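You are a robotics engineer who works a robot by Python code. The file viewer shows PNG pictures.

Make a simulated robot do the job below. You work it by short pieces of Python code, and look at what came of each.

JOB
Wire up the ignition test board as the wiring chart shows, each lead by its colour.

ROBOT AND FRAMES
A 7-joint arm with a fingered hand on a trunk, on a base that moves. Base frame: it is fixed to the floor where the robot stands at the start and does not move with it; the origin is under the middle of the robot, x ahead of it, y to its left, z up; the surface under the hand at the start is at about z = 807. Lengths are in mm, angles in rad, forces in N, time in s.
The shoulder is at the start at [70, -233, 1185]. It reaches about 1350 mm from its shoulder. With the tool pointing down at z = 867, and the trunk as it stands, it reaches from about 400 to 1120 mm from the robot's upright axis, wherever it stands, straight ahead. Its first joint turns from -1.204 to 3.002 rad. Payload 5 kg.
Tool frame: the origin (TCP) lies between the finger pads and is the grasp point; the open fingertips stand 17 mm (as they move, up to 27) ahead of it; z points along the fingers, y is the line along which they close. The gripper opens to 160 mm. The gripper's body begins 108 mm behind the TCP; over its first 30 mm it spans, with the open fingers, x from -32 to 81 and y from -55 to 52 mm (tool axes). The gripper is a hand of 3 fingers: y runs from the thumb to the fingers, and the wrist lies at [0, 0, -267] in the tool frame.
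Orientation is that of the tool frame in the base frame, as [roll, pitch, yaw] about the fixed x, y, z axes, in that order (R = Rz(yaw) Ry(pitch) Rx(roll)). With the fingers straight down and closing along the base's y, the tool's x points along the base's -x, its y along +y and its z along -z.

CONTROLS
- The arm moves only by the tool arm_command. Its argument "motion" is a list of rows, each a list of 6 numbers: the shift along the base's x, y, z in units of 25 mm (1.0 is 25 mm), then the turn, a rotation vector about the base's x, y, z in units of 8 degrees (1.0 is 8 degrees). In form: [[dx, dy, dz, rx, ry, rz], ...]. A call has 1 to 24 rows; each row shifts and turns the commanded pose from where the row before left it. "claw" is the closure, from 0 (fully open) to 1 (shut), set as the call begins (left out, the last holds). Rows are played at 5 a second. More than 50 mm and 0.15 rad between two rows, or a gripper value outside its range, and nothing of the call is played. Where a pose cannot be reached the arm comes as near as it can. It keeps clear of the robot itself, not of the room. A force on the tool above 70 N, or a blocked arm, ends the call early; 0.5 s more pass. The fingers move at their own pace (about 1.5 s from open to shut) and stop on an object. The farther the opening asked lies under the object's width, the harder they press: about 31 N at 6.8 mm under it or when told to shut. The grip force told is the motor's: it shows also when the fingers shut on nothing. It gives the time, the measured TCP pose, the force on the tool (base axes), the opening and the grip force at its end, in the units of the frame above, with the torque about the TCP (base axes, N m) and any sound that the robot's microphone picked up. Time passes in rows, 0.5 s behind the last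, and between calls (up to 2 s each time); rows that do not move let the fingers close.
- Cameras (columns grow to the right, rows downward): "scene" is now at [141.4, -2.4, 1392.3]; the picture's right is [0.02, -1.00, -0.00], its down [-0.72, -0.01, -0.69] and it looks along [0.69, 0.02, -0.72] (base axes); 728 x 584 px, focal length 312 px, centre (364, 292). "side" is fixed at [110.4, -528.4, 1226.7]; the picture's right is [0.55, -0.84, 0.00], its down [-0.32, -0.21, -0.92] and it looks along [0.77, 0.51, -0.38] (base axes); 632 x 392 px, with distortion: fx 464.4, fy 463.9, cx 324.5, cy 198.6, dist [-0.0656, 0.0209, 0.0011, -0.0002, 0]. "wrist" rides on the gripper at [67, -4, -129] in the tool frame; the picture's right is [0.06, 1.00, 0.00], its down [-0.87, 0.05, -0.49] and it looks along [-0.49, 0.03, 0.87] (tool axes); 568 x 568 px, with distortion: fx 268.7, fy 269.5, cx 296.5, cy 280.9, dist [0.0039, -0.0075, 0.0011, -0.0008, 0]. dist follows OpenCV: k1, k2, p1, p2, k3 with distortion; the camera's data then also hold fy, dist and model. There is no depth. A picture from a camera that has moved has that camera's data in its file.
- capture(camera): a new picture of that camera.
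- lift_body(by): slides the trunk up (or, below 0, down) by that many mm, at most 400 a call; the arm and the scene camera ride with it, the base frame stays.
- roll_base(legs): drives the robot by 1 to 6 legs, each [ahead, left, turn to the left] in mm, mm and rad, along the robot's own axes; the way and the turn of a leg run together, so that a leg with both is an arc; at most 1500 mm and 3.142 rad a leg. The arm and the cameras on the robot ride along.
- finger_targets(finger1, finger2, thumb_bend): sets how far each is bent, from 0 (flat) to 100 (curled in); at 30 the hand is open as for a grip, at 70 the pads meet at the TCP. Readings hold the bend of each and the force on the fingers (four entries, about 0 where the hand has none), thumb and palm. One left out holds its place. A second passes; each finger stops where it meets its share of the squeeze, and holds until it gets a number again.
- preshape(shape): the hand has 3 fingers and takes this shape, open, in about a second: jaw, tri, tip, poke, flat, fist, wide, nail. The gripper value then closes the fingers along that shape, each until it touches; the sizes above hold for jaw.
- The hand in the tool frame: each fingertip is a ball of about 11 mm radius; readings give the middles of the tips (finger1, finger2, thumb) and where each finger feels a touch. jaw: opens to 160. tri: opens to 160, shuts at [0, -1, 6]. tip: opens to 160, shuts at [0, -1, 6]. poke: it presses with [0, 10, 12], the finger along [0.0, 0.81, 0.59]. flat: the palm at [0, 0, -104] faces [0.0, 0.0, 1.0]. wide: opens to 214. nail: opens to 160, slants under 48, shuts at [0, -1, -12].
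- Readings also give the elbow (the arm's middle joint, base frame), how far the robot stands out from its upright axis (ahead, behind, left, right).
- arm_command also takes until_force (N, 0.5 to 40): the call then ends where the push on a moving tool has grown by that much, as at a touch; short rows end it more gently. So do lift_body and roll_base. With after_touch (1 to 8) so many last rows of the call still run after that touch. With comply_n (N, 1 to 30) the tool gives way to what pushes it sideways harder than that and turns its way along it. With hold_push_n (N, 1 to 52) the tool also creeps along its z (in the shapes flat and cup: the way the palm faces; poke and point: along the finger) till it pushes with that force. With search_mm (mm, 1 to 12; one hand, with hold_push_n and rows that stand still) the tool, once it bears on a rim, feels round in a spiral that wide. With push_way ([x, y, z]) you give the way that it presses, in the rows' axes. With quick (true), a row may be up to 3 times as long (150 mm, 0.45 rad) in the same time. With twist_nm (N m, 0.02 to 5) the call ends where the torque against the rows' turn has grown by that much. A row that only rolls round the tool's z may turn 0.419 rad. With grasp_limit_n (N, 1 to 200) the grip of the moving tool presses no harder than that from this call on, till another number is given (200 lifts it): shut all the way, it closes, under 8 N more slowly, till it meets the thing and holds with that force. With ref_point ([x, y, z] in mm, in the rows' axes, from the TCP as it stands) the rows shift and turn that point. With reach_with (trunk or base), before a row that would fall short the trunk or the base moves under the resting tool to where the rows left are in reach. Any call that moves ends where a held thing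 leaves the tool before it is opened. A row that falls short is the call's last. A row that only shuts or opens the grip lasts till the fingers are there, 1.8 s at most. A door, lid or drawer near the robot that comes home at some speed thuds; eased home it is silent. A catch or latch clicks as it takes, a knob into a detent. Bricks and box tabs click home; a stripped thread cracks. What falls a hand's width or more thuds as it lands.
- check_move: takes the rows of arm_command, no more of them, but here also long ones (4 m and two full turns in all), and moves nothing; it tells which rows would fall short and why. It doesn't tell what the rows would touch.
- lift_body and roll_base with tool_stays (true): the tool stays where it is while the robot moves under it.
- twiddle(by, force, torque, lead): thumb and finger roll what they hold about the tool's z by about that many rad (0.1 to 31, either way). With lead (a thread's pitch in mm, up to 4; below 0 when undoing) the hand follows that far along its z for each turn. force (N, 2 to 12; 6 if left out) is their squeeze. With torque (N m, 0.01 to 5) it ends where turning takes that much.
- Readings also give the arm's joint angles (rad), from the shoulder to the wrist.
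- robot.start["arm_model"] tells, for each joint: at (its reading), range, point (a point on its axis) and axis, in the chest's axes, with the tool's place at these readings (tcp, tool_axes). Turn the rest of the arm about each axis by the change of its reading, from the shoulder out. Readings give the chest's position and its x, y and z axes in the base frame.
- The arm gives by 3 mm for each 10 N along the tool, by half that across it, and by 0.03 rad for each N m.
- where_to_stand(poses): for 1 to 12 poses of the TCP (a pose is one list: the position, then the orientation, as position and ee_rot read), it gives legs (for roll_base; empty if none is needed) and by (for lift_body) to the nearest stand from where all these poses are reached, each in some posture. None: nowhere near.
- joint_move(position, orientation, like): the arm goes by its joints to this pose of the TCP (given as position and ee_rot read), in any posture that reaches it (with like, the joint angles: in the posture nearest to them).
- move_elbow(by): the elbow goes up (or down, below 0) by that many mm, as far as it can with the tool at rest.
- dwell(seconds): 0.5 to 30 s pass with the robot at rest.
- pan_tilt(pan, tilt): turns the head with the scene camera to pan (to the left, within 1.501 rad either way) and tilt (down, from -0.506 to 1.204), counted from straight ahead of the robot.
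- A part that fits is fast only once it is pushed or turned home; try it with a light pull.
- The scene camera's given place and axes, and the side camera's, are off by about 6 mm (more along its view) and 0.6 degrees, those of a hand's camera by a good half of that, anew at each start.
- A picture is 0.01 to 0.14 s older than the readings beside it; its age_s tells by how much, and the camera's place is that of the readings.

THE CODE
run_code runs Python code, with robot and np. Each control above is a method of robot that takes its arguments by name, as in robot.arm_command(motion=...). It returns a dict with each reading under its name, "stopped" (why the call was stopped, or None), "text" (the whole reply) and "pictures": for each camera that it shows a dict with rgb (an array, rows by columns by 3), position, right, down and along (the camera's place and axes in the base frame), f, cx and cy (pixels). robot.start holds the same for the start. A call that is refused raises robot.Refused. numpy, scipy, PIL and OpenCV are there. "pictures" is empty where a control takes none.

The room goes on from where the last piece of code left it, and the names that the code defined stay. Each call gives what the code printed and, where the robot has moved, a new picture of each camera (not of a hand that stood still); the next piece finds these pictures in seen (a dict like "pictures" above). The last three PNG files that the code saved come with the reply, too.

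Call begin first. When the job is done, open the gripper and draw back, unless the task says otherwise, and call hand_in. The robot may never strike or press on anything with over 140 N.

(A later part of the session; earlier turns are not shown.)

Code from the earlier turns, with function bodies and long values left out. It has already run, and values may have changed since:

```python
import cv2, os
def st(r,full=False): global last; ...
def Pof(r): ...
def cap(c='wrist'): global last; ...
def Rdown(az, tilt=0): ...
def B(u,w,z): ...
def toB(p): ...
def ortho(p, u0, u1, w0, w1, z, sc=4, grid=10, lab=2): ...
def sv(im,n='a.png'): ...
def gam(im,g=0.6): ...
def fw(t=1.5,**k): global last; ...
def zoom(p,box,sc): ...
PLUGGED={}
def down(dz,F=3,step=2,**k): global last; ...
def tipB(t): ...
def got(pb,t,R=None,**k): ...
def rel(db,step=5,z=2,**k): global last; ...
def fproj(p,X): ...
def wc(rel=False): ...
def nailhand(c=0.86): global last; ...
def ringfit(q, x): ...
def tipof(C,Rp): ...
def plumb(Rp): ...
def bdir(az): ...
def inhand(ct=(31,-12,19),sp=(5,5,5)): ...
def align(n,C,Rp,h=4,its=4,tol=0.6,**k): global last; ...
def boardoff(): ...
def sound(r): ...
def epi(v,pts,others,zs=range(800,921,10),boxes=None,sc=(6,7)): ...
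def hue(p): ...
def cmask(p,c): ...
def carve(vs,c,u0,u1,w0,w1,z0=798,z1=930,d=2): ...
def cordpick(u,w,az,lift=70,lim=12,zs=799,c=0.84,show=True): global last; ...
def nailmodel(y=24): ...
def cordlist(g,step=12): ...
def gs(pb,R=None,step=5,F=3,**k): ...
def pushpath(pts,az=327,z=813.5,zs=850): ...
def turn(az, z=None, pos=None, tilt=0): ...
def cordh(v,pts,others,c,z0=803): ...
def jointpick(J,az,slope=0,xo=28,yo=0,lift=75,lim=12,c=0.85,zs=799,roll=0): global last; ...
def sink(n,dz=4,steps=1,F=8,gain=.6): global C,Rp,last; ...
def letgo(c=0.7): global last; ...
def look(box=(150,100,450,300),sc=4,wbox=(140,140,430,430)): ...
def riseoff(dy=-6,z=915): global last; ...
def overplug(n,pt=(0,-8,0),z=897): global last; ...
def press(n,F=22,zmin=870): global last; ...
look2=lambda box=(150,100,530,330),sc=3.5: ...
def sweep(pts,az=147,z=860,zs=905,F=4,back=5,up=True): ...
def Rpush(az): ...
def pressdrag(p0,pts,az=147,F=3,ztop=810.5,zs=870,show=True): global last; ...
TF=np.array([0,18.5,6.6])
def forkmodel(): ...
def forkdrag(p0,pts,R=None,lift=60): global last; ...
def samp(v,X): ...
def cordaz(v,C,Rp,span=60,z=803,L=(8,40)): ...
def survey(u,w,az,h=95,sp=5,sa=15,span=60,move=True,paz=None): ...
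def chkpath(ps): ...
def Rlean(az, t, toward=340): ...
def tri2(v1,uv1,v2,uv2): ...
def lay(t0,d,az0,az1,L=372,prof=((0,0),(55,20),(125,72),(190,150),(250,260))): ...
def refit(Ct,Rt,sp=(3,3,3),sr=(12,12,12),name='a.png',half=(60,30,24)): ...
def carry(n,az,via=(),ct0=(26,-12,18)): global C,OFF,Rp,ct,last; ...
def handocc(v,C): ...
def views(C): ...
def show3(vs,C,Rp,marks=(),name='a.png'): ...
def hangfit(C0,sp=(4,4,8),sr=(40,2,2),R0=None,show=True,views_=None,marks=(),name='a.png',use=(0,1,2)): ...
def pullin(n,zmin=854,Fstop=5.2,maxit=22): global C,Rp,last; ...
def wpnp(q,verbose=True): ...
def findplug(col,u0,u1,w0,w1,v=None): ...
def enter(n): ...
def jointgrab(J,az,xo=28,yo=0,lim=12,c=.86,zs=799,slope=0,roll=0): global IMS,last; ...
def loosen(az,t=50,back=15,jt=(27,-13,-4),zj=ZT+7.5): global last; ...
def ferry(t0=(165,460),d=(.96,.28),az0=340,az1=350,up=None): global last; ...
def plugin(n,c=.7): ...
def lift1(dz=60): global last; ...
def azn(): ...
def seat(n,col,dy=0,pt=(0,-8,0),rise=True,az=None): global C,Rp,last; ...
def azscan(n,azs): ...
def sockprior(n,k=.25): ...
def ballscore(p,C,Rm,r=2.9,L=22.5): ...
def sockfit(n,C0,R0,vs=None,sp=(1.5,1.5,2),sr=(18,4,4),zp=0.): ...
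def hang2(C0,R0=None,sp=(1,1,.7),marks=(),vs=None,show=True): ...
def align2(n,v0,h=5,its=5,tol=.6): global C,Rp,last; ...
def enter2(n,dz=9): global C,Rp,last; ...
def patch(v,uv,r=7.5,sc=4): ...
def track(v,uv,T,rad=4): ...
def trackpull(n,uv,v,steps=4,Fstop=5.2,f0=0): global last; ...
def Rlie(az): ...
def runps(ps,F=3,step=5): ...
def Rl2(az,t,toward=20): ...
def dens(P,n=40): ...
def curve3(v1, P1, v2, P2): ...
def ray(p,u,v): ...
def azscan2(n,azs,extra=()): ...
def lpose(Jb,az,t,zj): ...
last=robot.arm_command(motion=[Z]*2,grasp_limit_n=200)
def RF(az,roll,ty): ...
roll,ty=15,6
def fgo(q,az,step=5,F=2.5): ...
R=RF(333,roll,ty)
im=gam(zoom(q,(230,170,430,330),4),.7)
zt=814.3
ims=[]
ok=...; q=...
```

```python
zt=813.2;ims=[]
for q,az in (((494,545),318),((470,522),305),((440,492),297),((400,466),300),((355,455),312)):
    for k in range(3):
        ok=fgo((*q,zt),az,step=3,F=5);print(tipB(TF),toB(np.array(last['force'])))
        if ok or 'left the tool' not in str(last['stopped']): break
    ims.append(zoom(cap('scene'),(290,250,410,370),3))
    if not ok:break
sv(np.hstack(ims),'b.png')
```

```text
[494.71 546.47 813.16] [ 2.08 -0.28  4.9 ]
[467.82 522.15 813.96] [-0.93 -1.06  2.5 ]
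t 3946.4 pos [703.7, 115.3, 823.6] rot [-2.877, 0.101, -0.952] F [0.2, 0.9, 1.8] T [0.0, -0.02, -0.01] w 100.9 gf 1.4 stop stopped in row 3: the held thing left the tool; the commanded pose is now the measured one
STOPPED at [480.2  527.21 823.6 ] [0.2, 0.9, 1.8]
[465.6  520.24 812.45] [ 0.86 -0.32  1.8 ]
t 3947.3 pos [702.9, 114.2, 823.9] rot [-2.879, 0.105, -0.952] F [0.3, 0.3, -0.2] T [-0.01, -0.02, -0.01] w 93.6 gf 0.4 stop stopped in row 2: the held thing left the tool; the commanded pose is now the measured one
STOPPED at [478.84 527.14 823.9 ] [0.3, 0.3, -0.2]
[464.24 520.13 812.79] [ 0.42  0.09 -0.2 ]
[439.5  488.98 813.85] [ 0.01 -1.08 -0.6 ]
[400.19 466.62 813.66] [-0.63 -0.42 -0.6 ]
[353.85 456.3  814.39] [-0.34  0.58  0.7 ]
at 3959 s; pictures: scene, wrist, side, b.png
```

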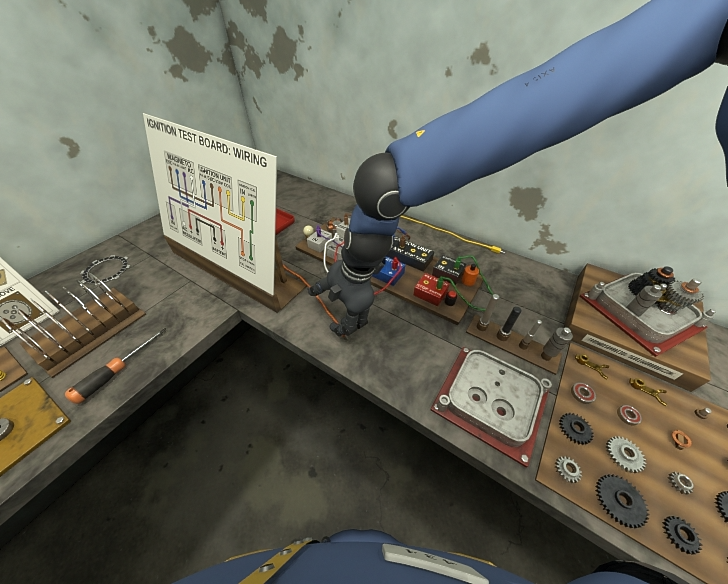

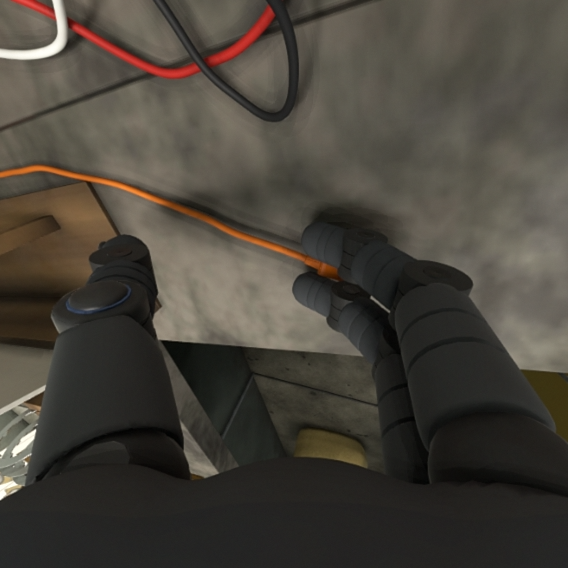

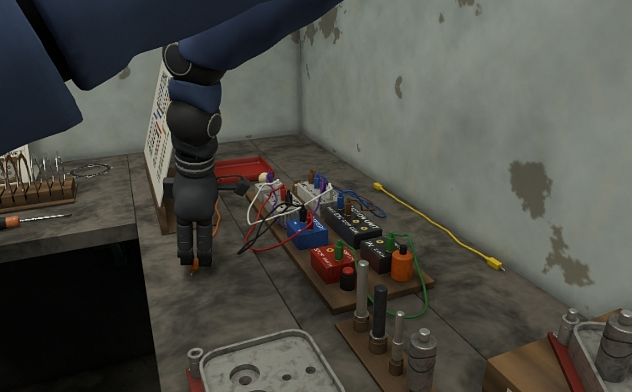

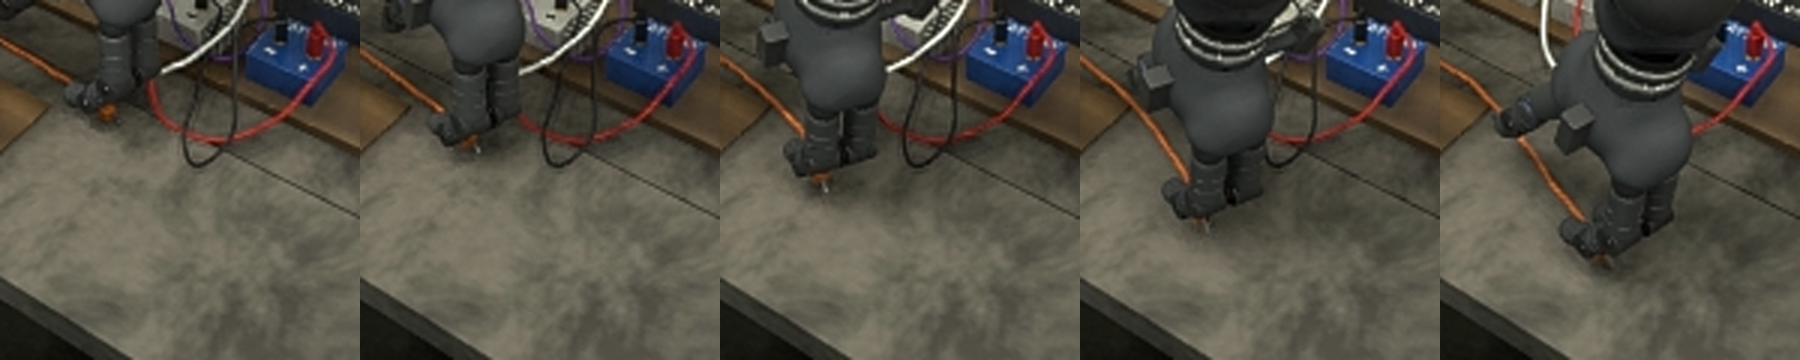

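```python
rel((12,4,2),step=3);rel((0,0,14),step=3);im=zoom(cap('side'),(150,220,250,300),8)
rel((0,0,60),step=8);sv(np.hstack([im,zoom(cap('side'),(150,220,250,300),8)]),'b.png')
```

```text
at 3964 s; pictures: scene, wrist, side, b.png
```

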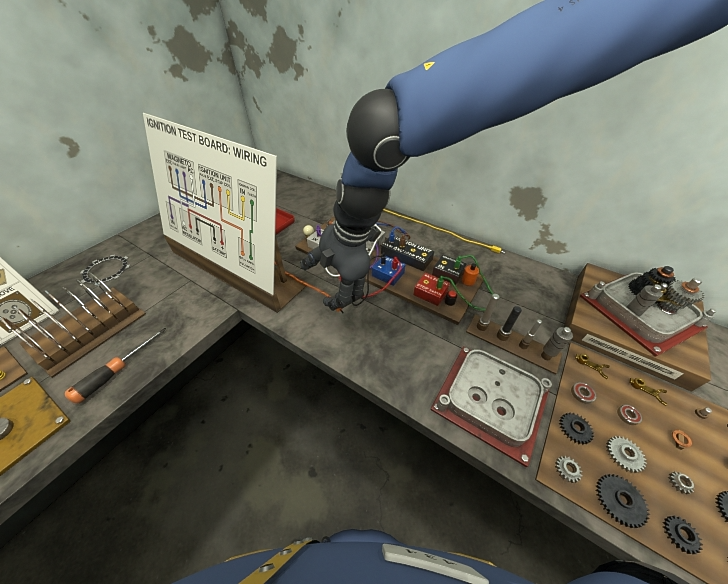

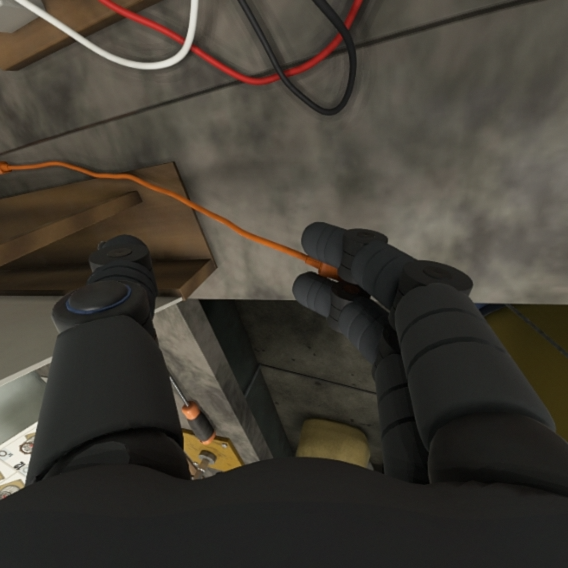

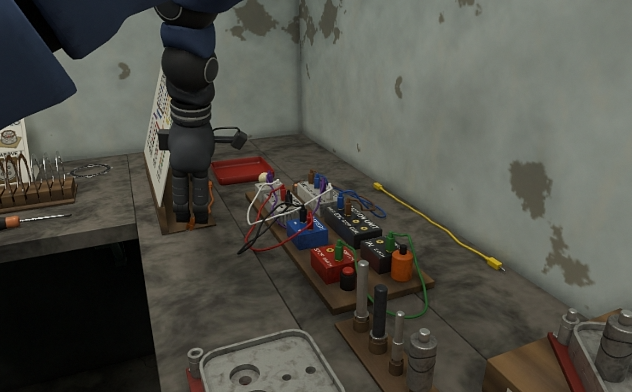

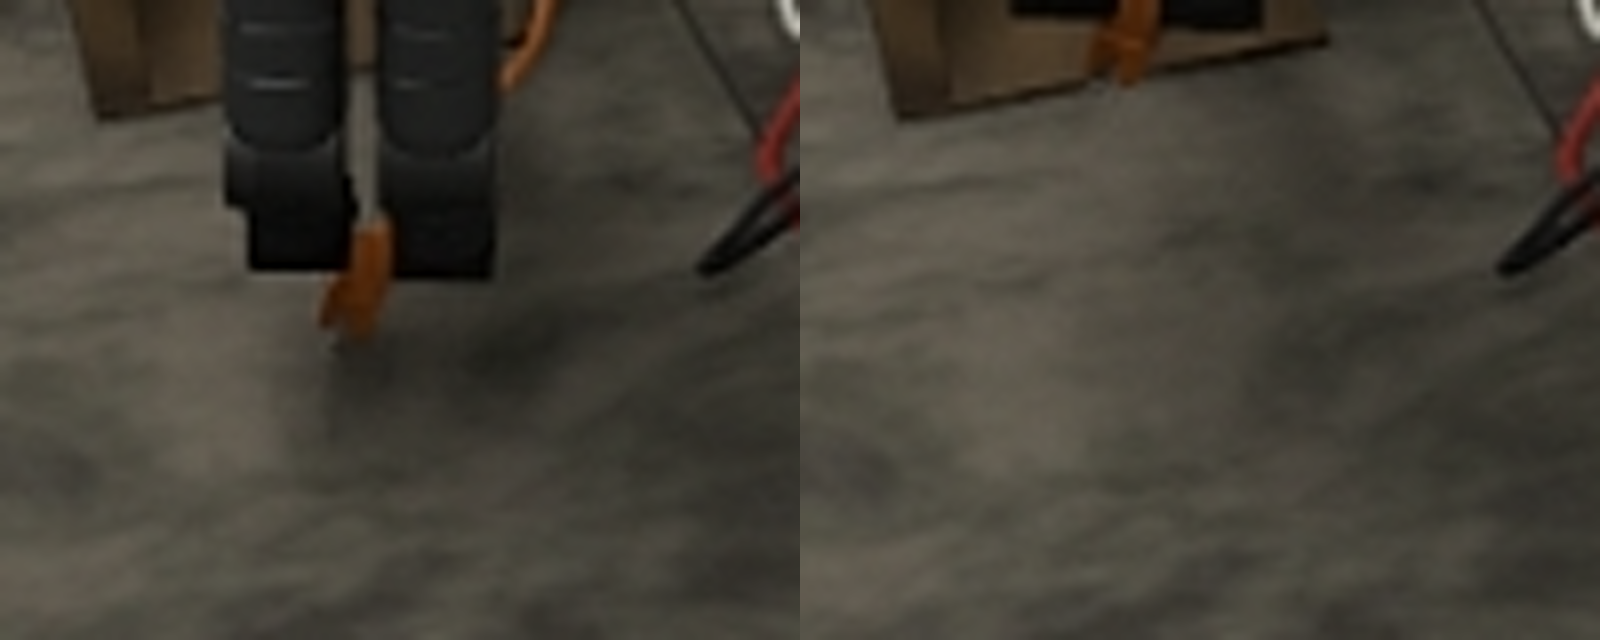

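```python
fgo((360,456,822),312,step=4,F=3);down(12,2,1);rel((0,0,1.5));print(tipB(TF),last['fingertips'],last['finger forces'])
ims=[gam(zoom(cap(),(260,200,420,340),4),.7)]
rel((0,0,3),step=2)
fw(2,finger2=60);print(last['fingertips'],last['finger forces']);ims.append(gam(zoom(cap(),(260,200,420,340),4),.7))
sv(np.hstack(ims),'a.png');sv(zoom(cap('side'),(150,220,250,300),8),'b.png')
```

```text
t 3971.3 pos [593.1, 64.5, 823.0] rot [-2.88, 0.103, -0.805] F [0.3, 0.6, 1.4] T [-0.03, 0.02, 0.02] w 102.7 gf 2.1 stop stopped in row 12: the force on the tool changed by as much as was asked; the commanded pose now lies on the row's line, as far along as the tool got
[362.4  457.14 813.  ] [[14.4, 21.0, 4.9], [-14.6, 17.6, 4.2], [0.5, -96.1, 3.6]] [0.6, 0.6, 0.0, 0.0, 0.0, 0.0]
{'finger2': 60} [[15.0, 19.8, 6.0], [-15.2, 33.0, 9.3], [0.5, -96.1, 3.6]] [65.0, 58.0, 30.0] [0.1, 0.6, 0.0, 0.1, 0.0, 0.0] w 101.7 gf 0.2 F [-0.4, -0.5, 0.6]
[[15.0, 19.8, 6.0], [-15.2, 33.0, 9.3], [0.5, -96.1, 3.6]] [0.1, 0.6, 0.0, 0.1, 0.0, 0.0]
at 3978 s; pictures: scene, wrist, side, a.png, b.png
```

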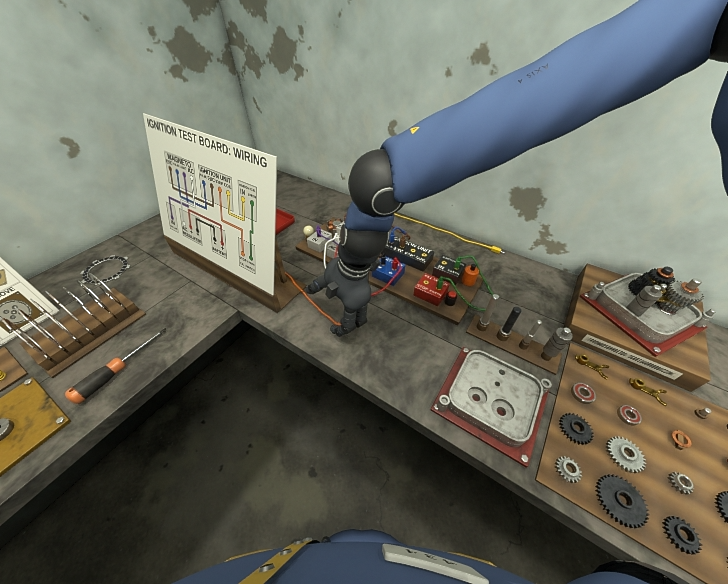

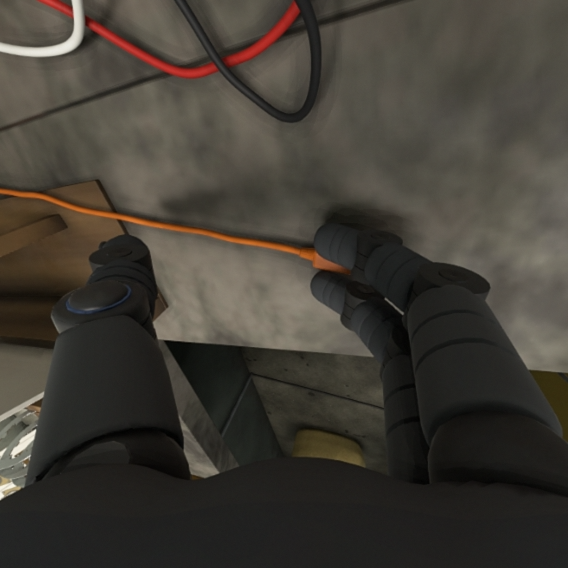

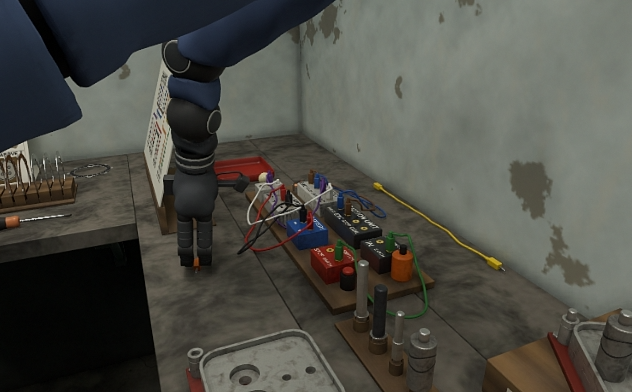

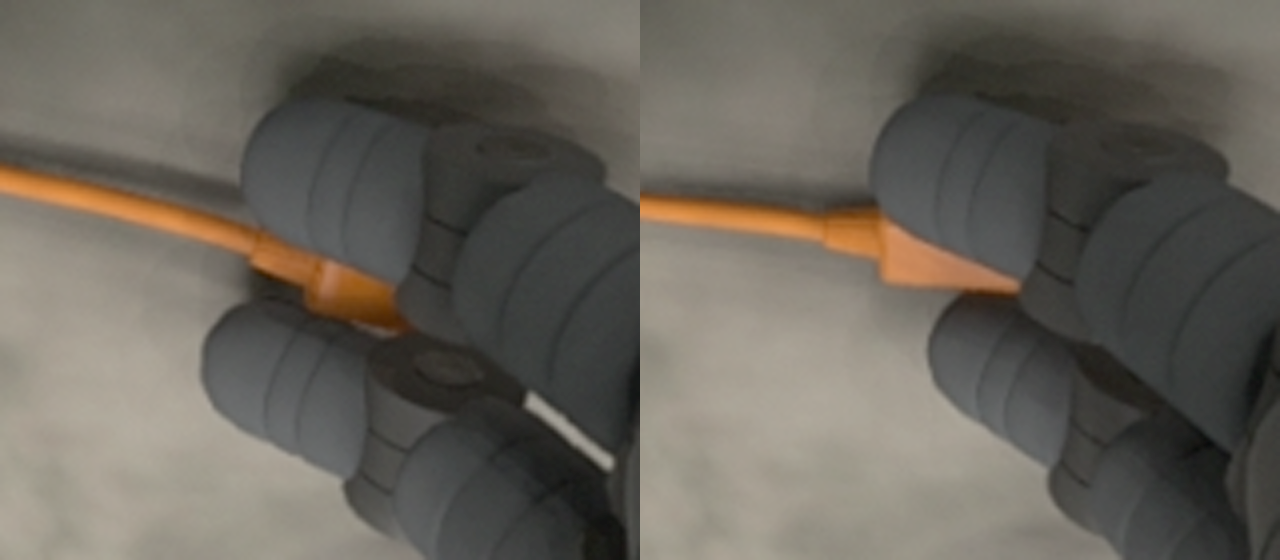

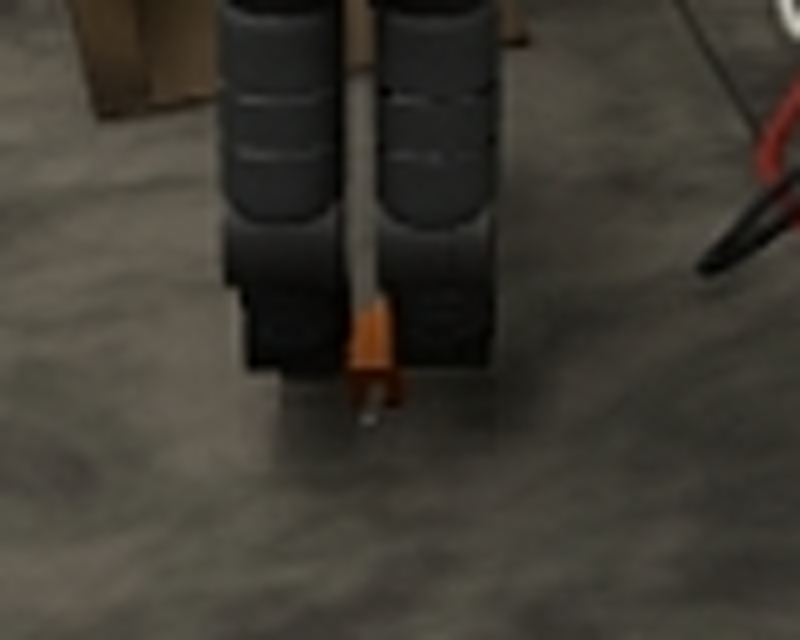

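```python
import inspect
print(PLUGGED)
print(Pof(last) if callable(Pof) else None)
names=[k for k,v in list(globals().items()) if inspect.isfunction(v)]
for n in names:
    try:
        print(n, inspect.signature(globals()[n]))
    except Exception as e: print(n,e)
```

```text
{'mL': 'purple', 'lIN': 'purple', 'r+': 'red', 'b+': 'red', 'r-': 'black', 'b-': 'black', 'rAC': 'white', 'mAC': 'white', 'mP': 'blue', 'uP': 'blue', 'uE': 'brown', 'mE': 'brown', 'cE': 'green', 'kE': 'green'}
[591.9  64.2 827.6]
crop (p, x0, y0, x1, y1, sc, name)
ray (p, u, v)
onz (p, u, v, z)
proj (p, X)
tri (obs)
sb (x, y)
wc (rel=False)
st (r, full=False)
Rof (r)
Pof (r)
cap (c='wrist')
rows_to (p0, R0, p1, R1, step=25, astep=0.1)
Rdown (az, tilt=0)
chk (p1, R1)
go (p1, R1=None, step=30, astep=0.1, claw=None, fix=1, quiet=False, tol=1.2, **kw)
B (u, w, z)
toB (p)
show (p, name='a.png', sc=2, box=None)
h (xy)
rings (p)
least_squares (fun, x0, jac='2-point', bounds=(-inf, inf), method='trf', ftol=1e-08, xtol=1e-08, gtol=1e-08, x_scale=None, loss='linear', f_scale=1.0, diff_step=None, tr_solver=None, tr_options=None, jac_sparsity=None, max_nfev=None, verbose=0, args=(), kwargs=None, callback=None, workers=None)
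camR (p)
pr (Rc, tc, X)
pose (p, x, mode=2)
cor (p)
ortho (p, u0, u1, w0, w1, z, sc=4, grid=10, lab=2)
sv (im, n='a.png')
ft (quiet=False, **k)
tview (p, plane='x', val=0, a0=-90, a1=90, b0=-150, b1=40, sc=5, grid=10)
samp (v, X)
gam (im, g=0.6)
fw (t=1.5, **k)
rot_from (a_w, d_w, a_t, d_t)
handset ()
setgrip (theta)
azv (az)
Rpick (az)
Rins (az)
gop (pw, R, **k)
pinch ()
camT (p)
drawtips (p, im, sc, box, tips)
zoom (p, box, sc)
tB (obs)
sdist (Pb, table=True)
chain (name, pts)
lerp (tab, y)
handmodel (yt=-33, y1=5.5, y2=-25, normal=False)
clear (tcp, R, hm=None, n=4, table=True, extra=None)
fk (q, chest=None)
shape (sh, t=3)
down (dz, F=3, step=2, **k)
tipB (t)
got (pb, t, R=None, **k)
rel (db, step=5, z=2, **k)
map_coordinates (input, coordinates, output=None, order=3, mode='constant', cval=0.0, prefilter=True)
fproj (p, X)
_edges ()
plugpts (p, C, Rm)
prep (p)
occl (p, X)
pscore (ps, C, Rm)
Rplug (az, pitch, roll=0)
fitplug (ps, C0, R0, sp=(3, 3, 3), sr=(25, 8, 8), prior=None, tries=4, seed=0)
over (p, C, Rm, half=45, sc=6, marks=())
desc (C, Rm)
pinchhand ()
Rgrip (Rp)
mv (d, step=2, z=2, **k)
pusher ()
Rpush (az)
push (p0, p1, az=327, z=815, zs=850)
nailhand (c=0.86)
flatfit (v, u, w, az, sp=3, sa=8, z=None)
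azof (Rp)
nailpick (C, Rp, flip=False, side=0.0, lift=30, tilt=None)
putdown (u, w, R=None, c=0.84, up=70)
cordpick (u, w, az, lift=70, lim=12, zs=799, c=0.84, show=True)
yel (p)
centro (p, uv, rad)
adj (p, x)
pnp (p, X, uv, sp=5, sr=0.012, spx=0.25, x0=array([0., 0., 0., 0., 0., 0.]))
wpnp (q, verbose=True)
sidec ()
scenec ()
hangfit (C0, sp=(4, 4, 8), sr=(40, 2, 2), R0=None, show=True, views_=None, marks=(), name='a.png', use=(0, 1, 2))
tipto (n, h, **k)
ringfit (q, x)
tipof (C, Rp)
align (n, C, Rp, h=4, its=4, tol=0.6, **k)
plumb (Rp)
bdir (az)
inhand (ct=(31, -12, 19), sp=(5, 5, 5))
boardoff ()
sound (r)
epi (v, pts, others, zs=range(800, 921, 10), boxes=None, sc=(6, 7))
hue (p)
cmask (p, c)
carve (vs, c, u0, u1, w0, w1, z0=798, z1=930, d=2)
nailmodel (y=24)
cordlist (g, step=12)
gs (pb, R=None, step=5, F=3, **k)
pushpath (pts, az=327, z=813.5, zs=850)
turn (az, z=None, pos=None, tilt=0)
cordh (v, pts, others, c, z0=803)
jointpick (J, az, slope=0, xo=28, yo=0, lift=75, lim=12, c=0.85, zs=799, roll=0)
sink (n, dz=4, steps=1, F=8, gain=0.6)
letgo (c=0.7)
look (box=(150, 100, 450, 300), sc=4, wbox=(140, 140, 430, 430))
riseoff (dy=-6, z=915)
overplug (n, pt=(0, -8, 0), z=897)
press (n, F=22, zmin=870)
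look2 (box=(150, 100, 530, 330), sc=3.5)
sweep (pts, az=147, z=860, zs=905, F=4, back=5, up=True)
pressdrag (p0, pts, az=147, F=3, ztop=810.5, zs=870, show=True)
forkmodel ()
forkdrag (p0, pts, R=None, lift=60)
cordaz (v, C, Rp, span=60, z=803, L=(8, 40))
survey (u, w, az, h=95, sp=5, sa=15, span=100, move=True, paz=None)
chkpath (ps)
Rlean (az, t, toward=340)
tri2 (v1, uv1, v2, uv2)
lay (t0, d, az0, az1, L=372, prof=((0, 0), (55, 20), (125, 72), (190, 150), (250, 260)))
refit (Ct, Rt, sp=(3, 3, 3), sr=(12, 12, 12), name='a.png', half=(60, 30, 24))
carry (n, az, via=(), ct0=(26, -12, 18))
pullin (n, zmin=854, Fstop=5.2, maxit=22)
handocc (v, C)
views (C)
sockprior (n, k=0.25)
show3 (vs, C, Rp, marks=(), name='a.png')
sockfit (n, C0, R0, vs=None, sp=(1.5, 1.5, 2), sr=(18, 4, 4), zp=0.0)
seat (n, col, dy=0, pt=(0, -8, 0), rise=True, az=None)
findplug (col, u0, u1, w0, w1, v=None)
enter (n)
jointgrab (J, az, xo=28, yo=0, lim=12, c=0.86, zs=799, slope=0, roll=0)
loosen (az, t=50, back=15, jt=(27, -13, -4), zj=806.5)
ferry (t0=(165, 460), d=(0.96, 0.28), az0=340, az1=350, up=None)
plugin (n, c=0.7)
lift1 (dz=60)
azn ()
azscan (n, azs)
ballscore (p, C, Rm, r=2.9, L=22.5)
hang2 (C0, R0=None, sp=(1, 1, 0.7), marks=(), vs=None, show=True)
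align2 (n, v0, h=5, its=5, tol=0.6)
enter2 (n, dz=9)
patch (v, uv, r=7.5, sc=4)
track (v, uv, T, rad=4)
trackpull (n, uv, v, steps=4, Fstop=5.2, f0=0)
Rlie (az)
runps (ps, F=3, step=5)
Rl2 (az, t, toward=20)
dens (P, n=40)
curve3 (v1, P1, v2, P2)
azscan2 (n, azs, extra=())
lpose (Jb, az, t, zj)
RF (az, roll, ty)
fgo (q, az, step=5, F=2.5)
at 3978 s; pictures: none, as the robot has not moved
```

```python
i0=gam(zoom(cap(),(170,130,430,390),3),.7)
rel((0,0,12),step=2,until_force=3);st(last);print(tipB(TF),last['finger forces'],last['fingertips'])
i1=gam(zoom(cap(),(170,130,430,390),3),.7)
sv(np.hstack([i0,i1]),'a.png')
sv(zoom(cap('side'),(150,150,530,392),3),'b.png')
```

```text
t 3979.2 pos [591.8, 64.9, 828.5] rot [-2.88, 0.103, -0.805] F [-0.7, 0.0, -0.8] T [-0.02, 0.0, 0.0] w 101.0 gf 0.0 stop stopped in row 3: the held thing left the tool; the commanded pose is now the measured one
[361.47 456.07 817.4 ] [0.0, 0.2, 0.0, 0.1, 0.0, 0.1] [[15.3, 19.6, 7.4], [-15.6, 30.3, 6.8], [0.5, -96.1, 3.6]]
at 3979 s; pictures: scene, wrist, side, a.png, b.png
```

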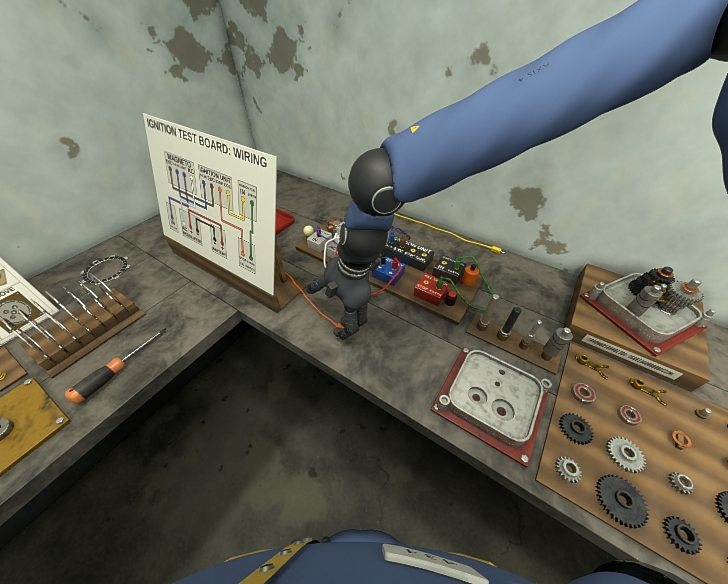

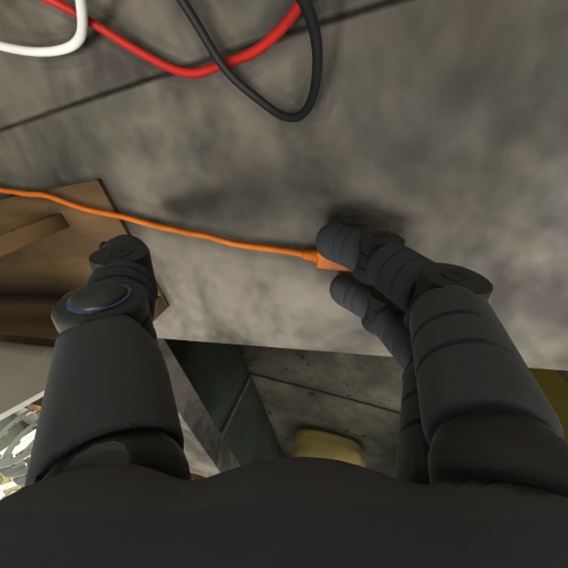

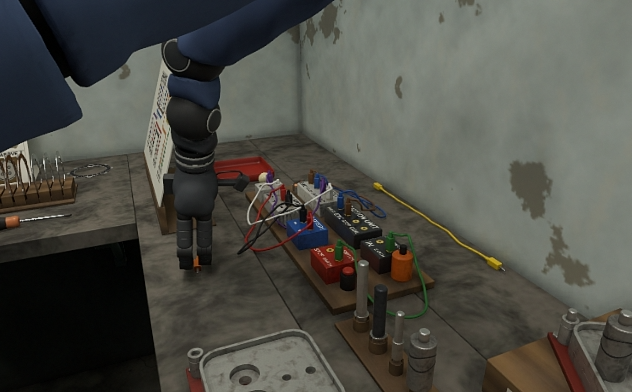

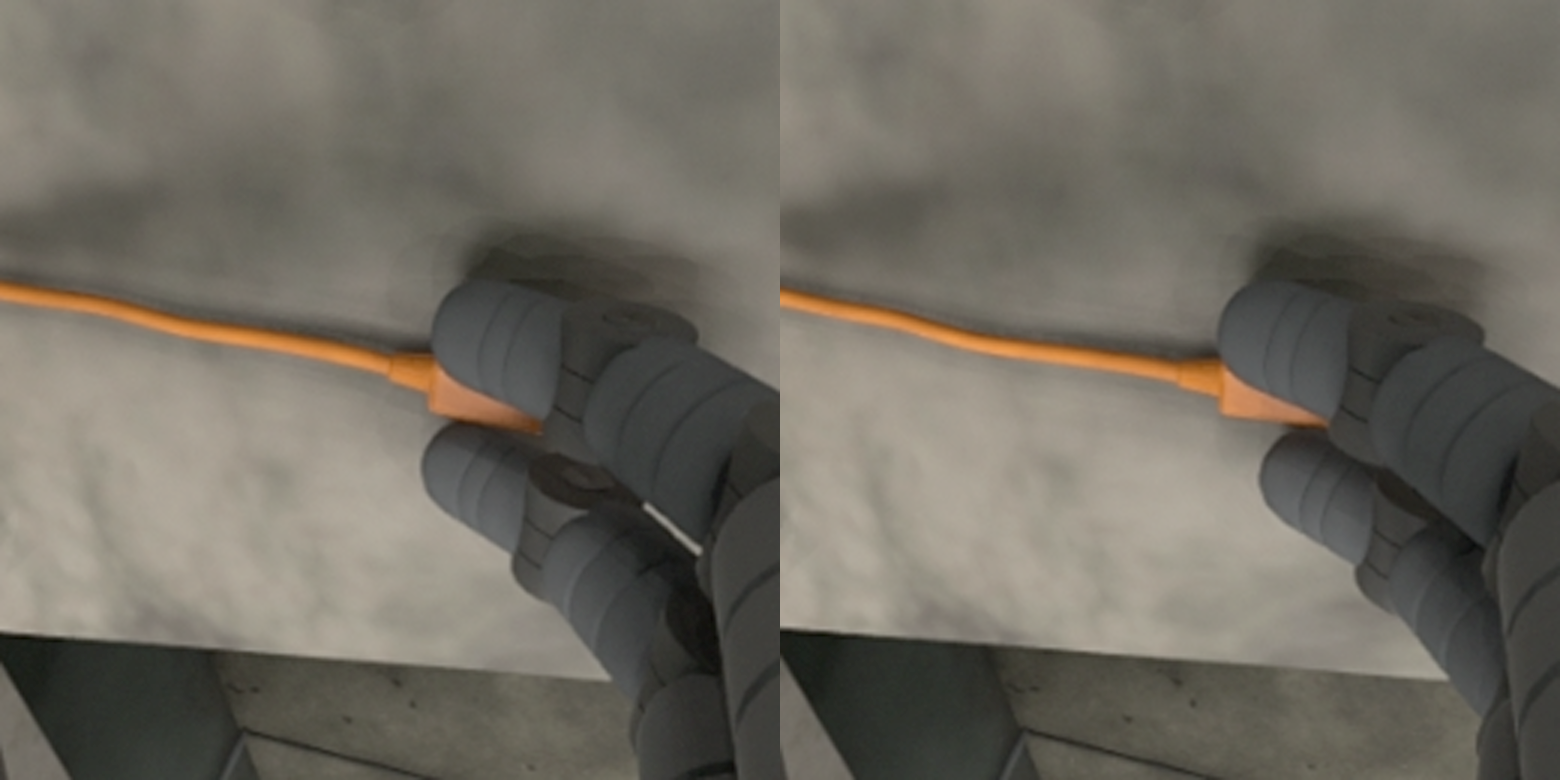

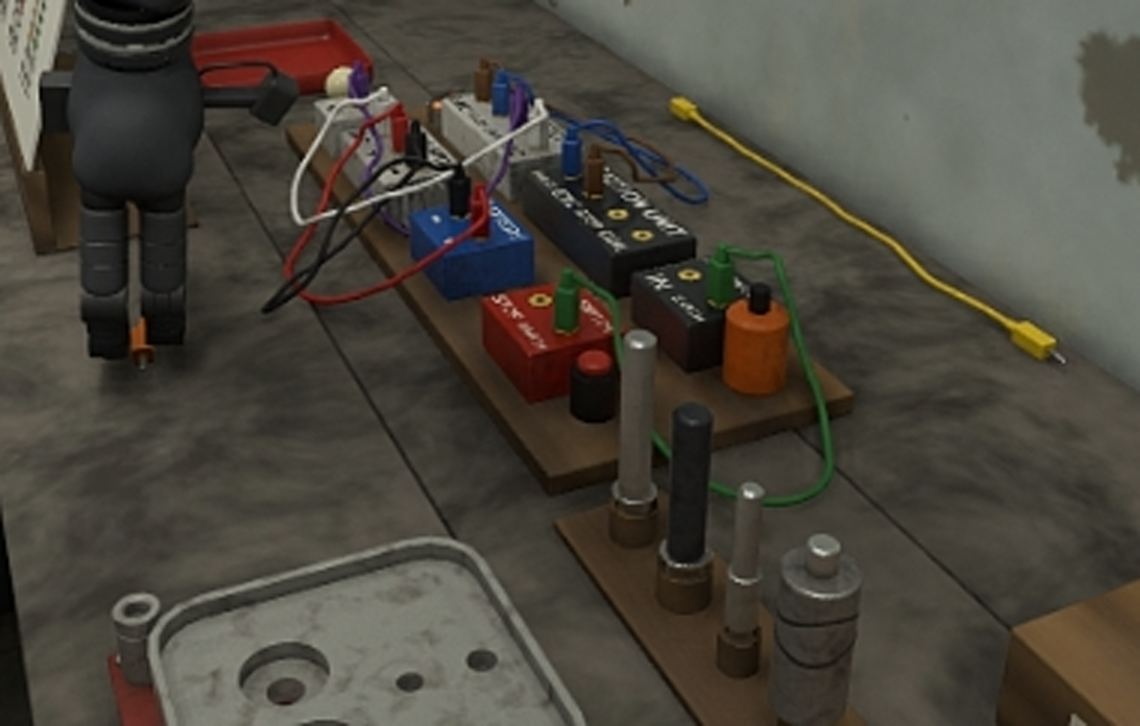

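```python
rel((0,0,16),step=2,until_force=3);st(last);print(tipB(TF),last['finger forces'])
i1=gam(zoom(cap(),(170,130,430,390),3),.7)
sv(i1,'a.png')
sv(zoom(cap('side'),(150,150,330,320),4),'b.png')
```

```text
t 3981.4 pos [592.1, 65.1, 846.4] rot [-2.88, 0.103, -0.805] F [-0.4, 0.7, -0.7] T [0.01, 0.0, 0.02] w 100.6 gf 0.1 stop None
[361.8  456.21 835.3 ] [0.1, 0.0, 0.0, 0.0, 0.0, 0.0]
at 3981 s; pictures: scene, wrist, side, a.png, b.png
```

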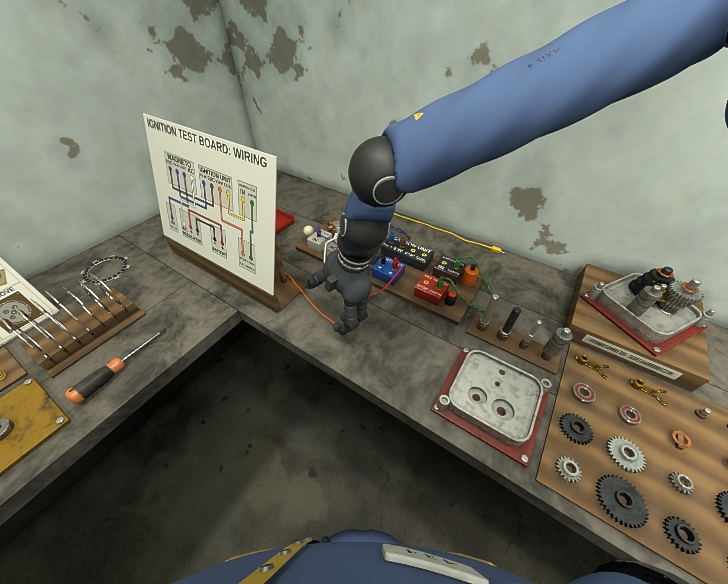

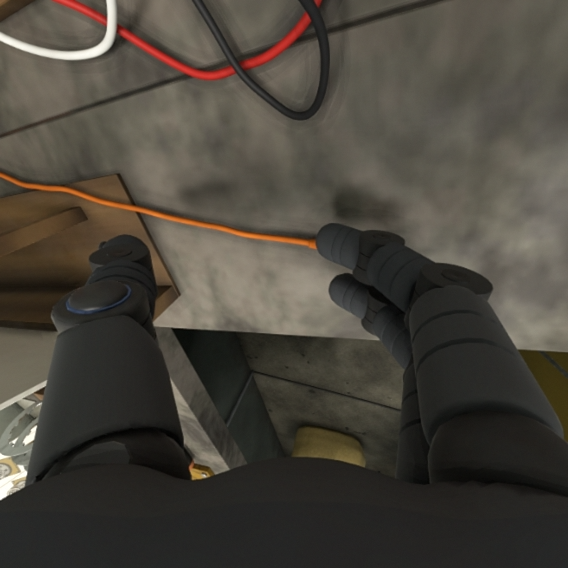

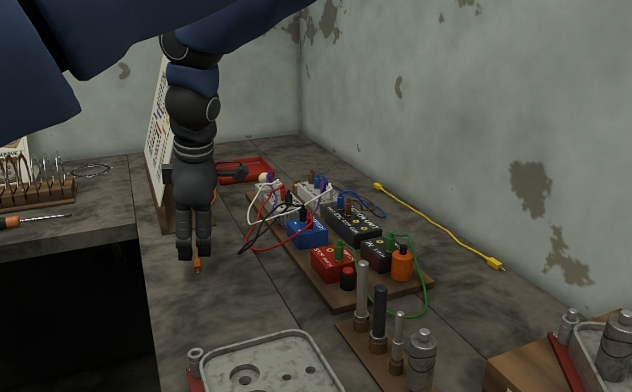

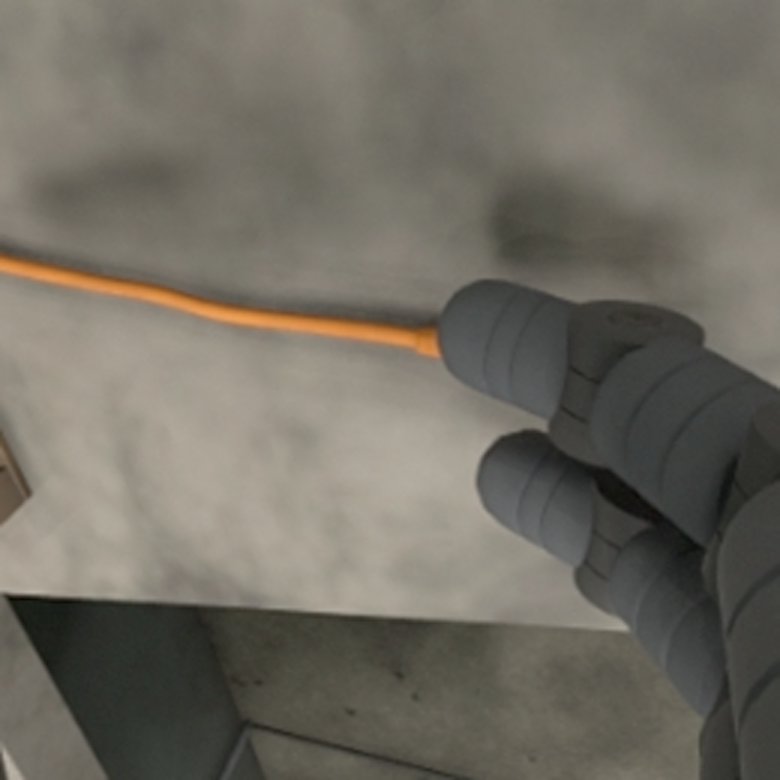

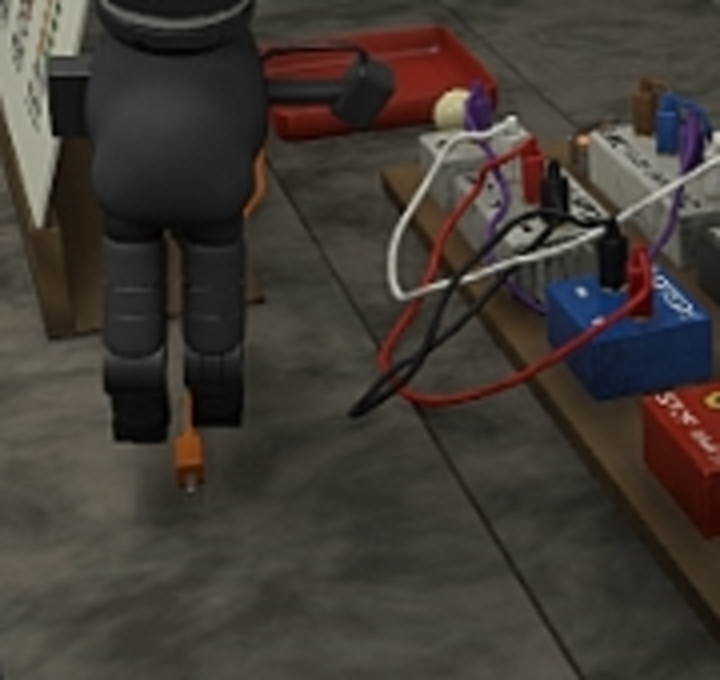

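```python
rel((-10,0,55),step=6,until_force=3)
gs((345,460,905),Rdown(300),step=6)
nailhand(.86)
gs((350,460,900),Rdown(260),step=6)
gs((365,462,895),Rdown(222),step=6)
v=wc(True)
sv(ortho(v,290,450,400,530,805,sc=5),'b.png')
J,a=survey(350,455,220,sp=8,sa=20,move=False,paz=220)
print(J,a)
```

```text
jaw [[15.3, 90.0, 5.9], [-14.7, 91.0, 5.2], [0.0, -91.7, 5.3]]
nail [[15.3, 90.0, 5.9], [-14.7, 91.0, 5.2], [0.0, -91.7, 5.3]]
C [358.23 455.75 805.87] az 228.2 pitch 1.4 roll 3.4 tip [332.04 451.7  805.22] [5.98, 5.98, 5.98]
J [380.46 459.19 806.42] cord az 227.0 score 117
[380.46 459.19 806.42] 227.01695142766138
at 4004 s; pictures: scene, wrist, side, b.png, a.png
```

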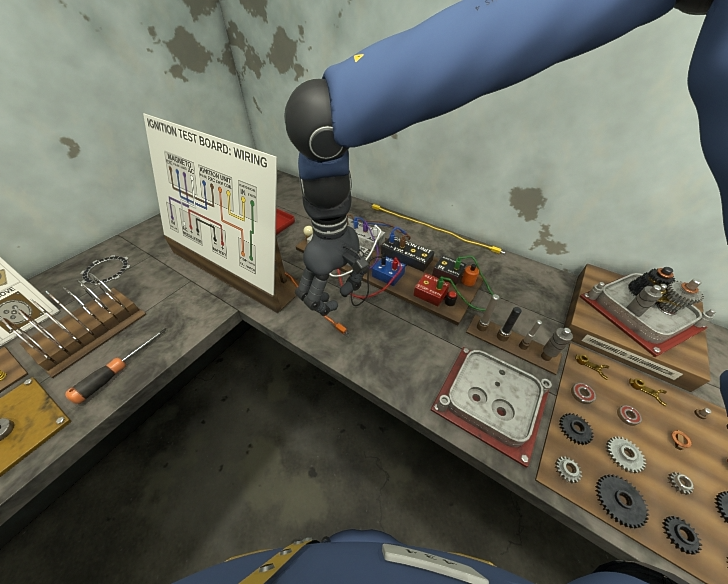

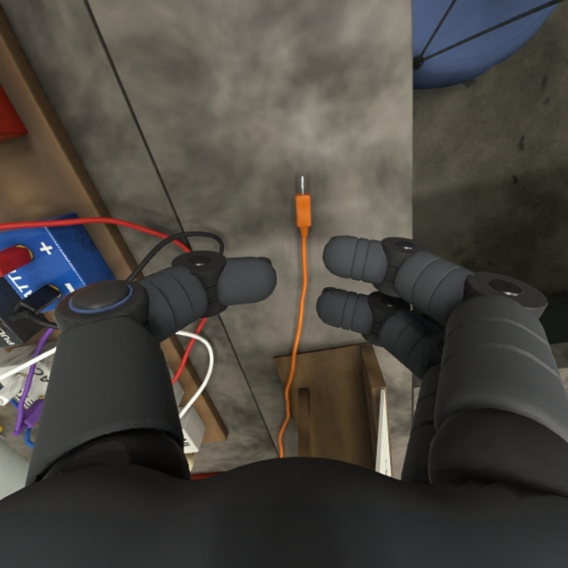

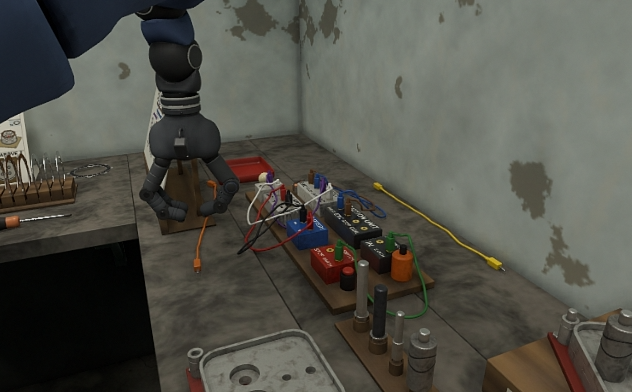

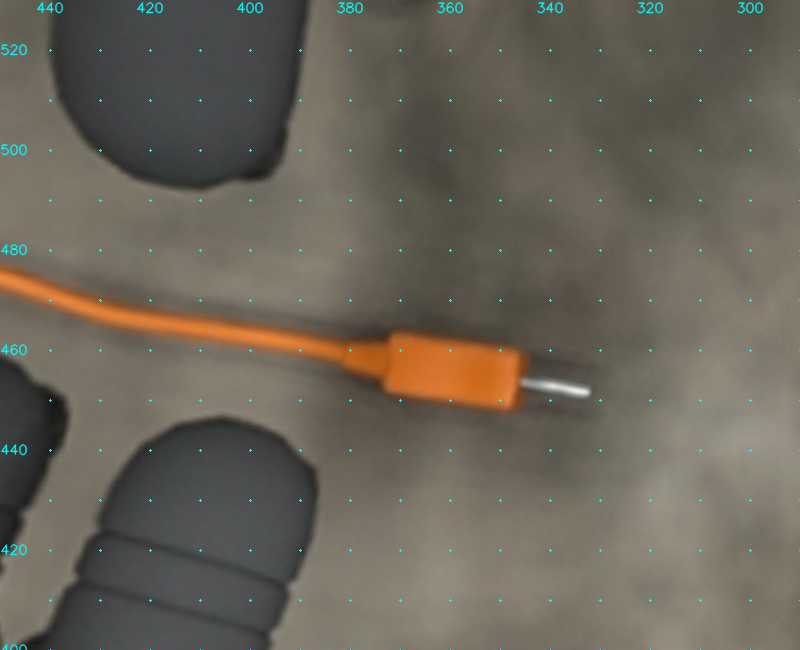

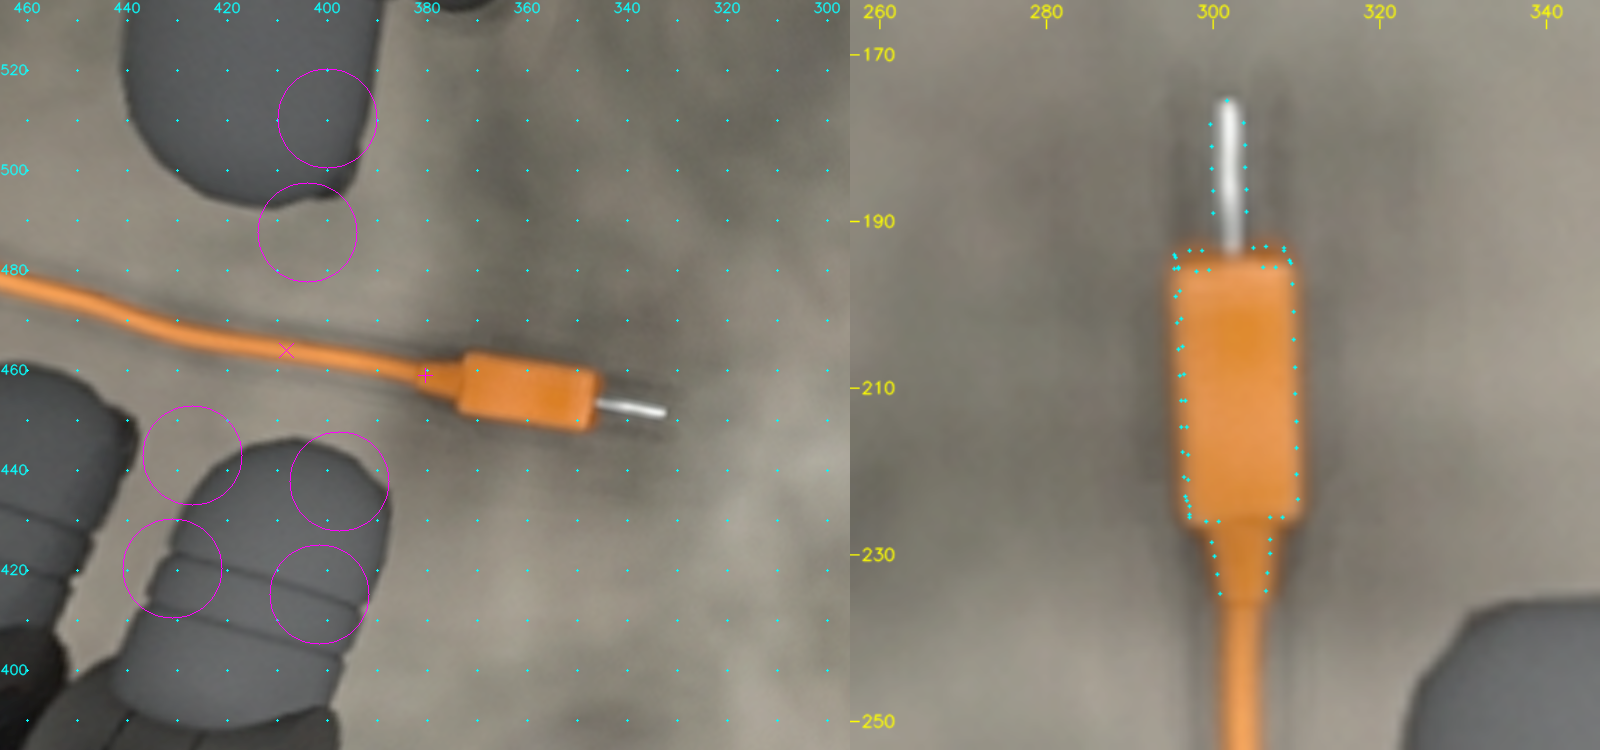

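```python
z=jointgrab(J,a);print(z)
```

```text
[(52.4, 'chart', 'wrist1'), (63.7, 'standf', 'f2_1'), (72.3, 'stand', 'f2_1')]
t 4014.3 pos [612.2, 90.0, 799.1] rot [3.133, -0.002, -2.323] F [-1.0, 0.0, 2.3] T [0.02, -0.01, 0.04] w 22.4 gf 0.0 stop stopped in row 16: the force on the tool changed by as much as was asked; the commanded pose now lies on the row's line, as far along as the tool got
[0.6, 0.1, 0.0, 0.0, 3.0, 0.1] [[14.7, 4.5, -12.0], [-15.3, 4.2, -11.3], [-1.0, -10.8, -12.8]]
799.1
at 4016 s; pictures: scene, wrist, side, b.png
```

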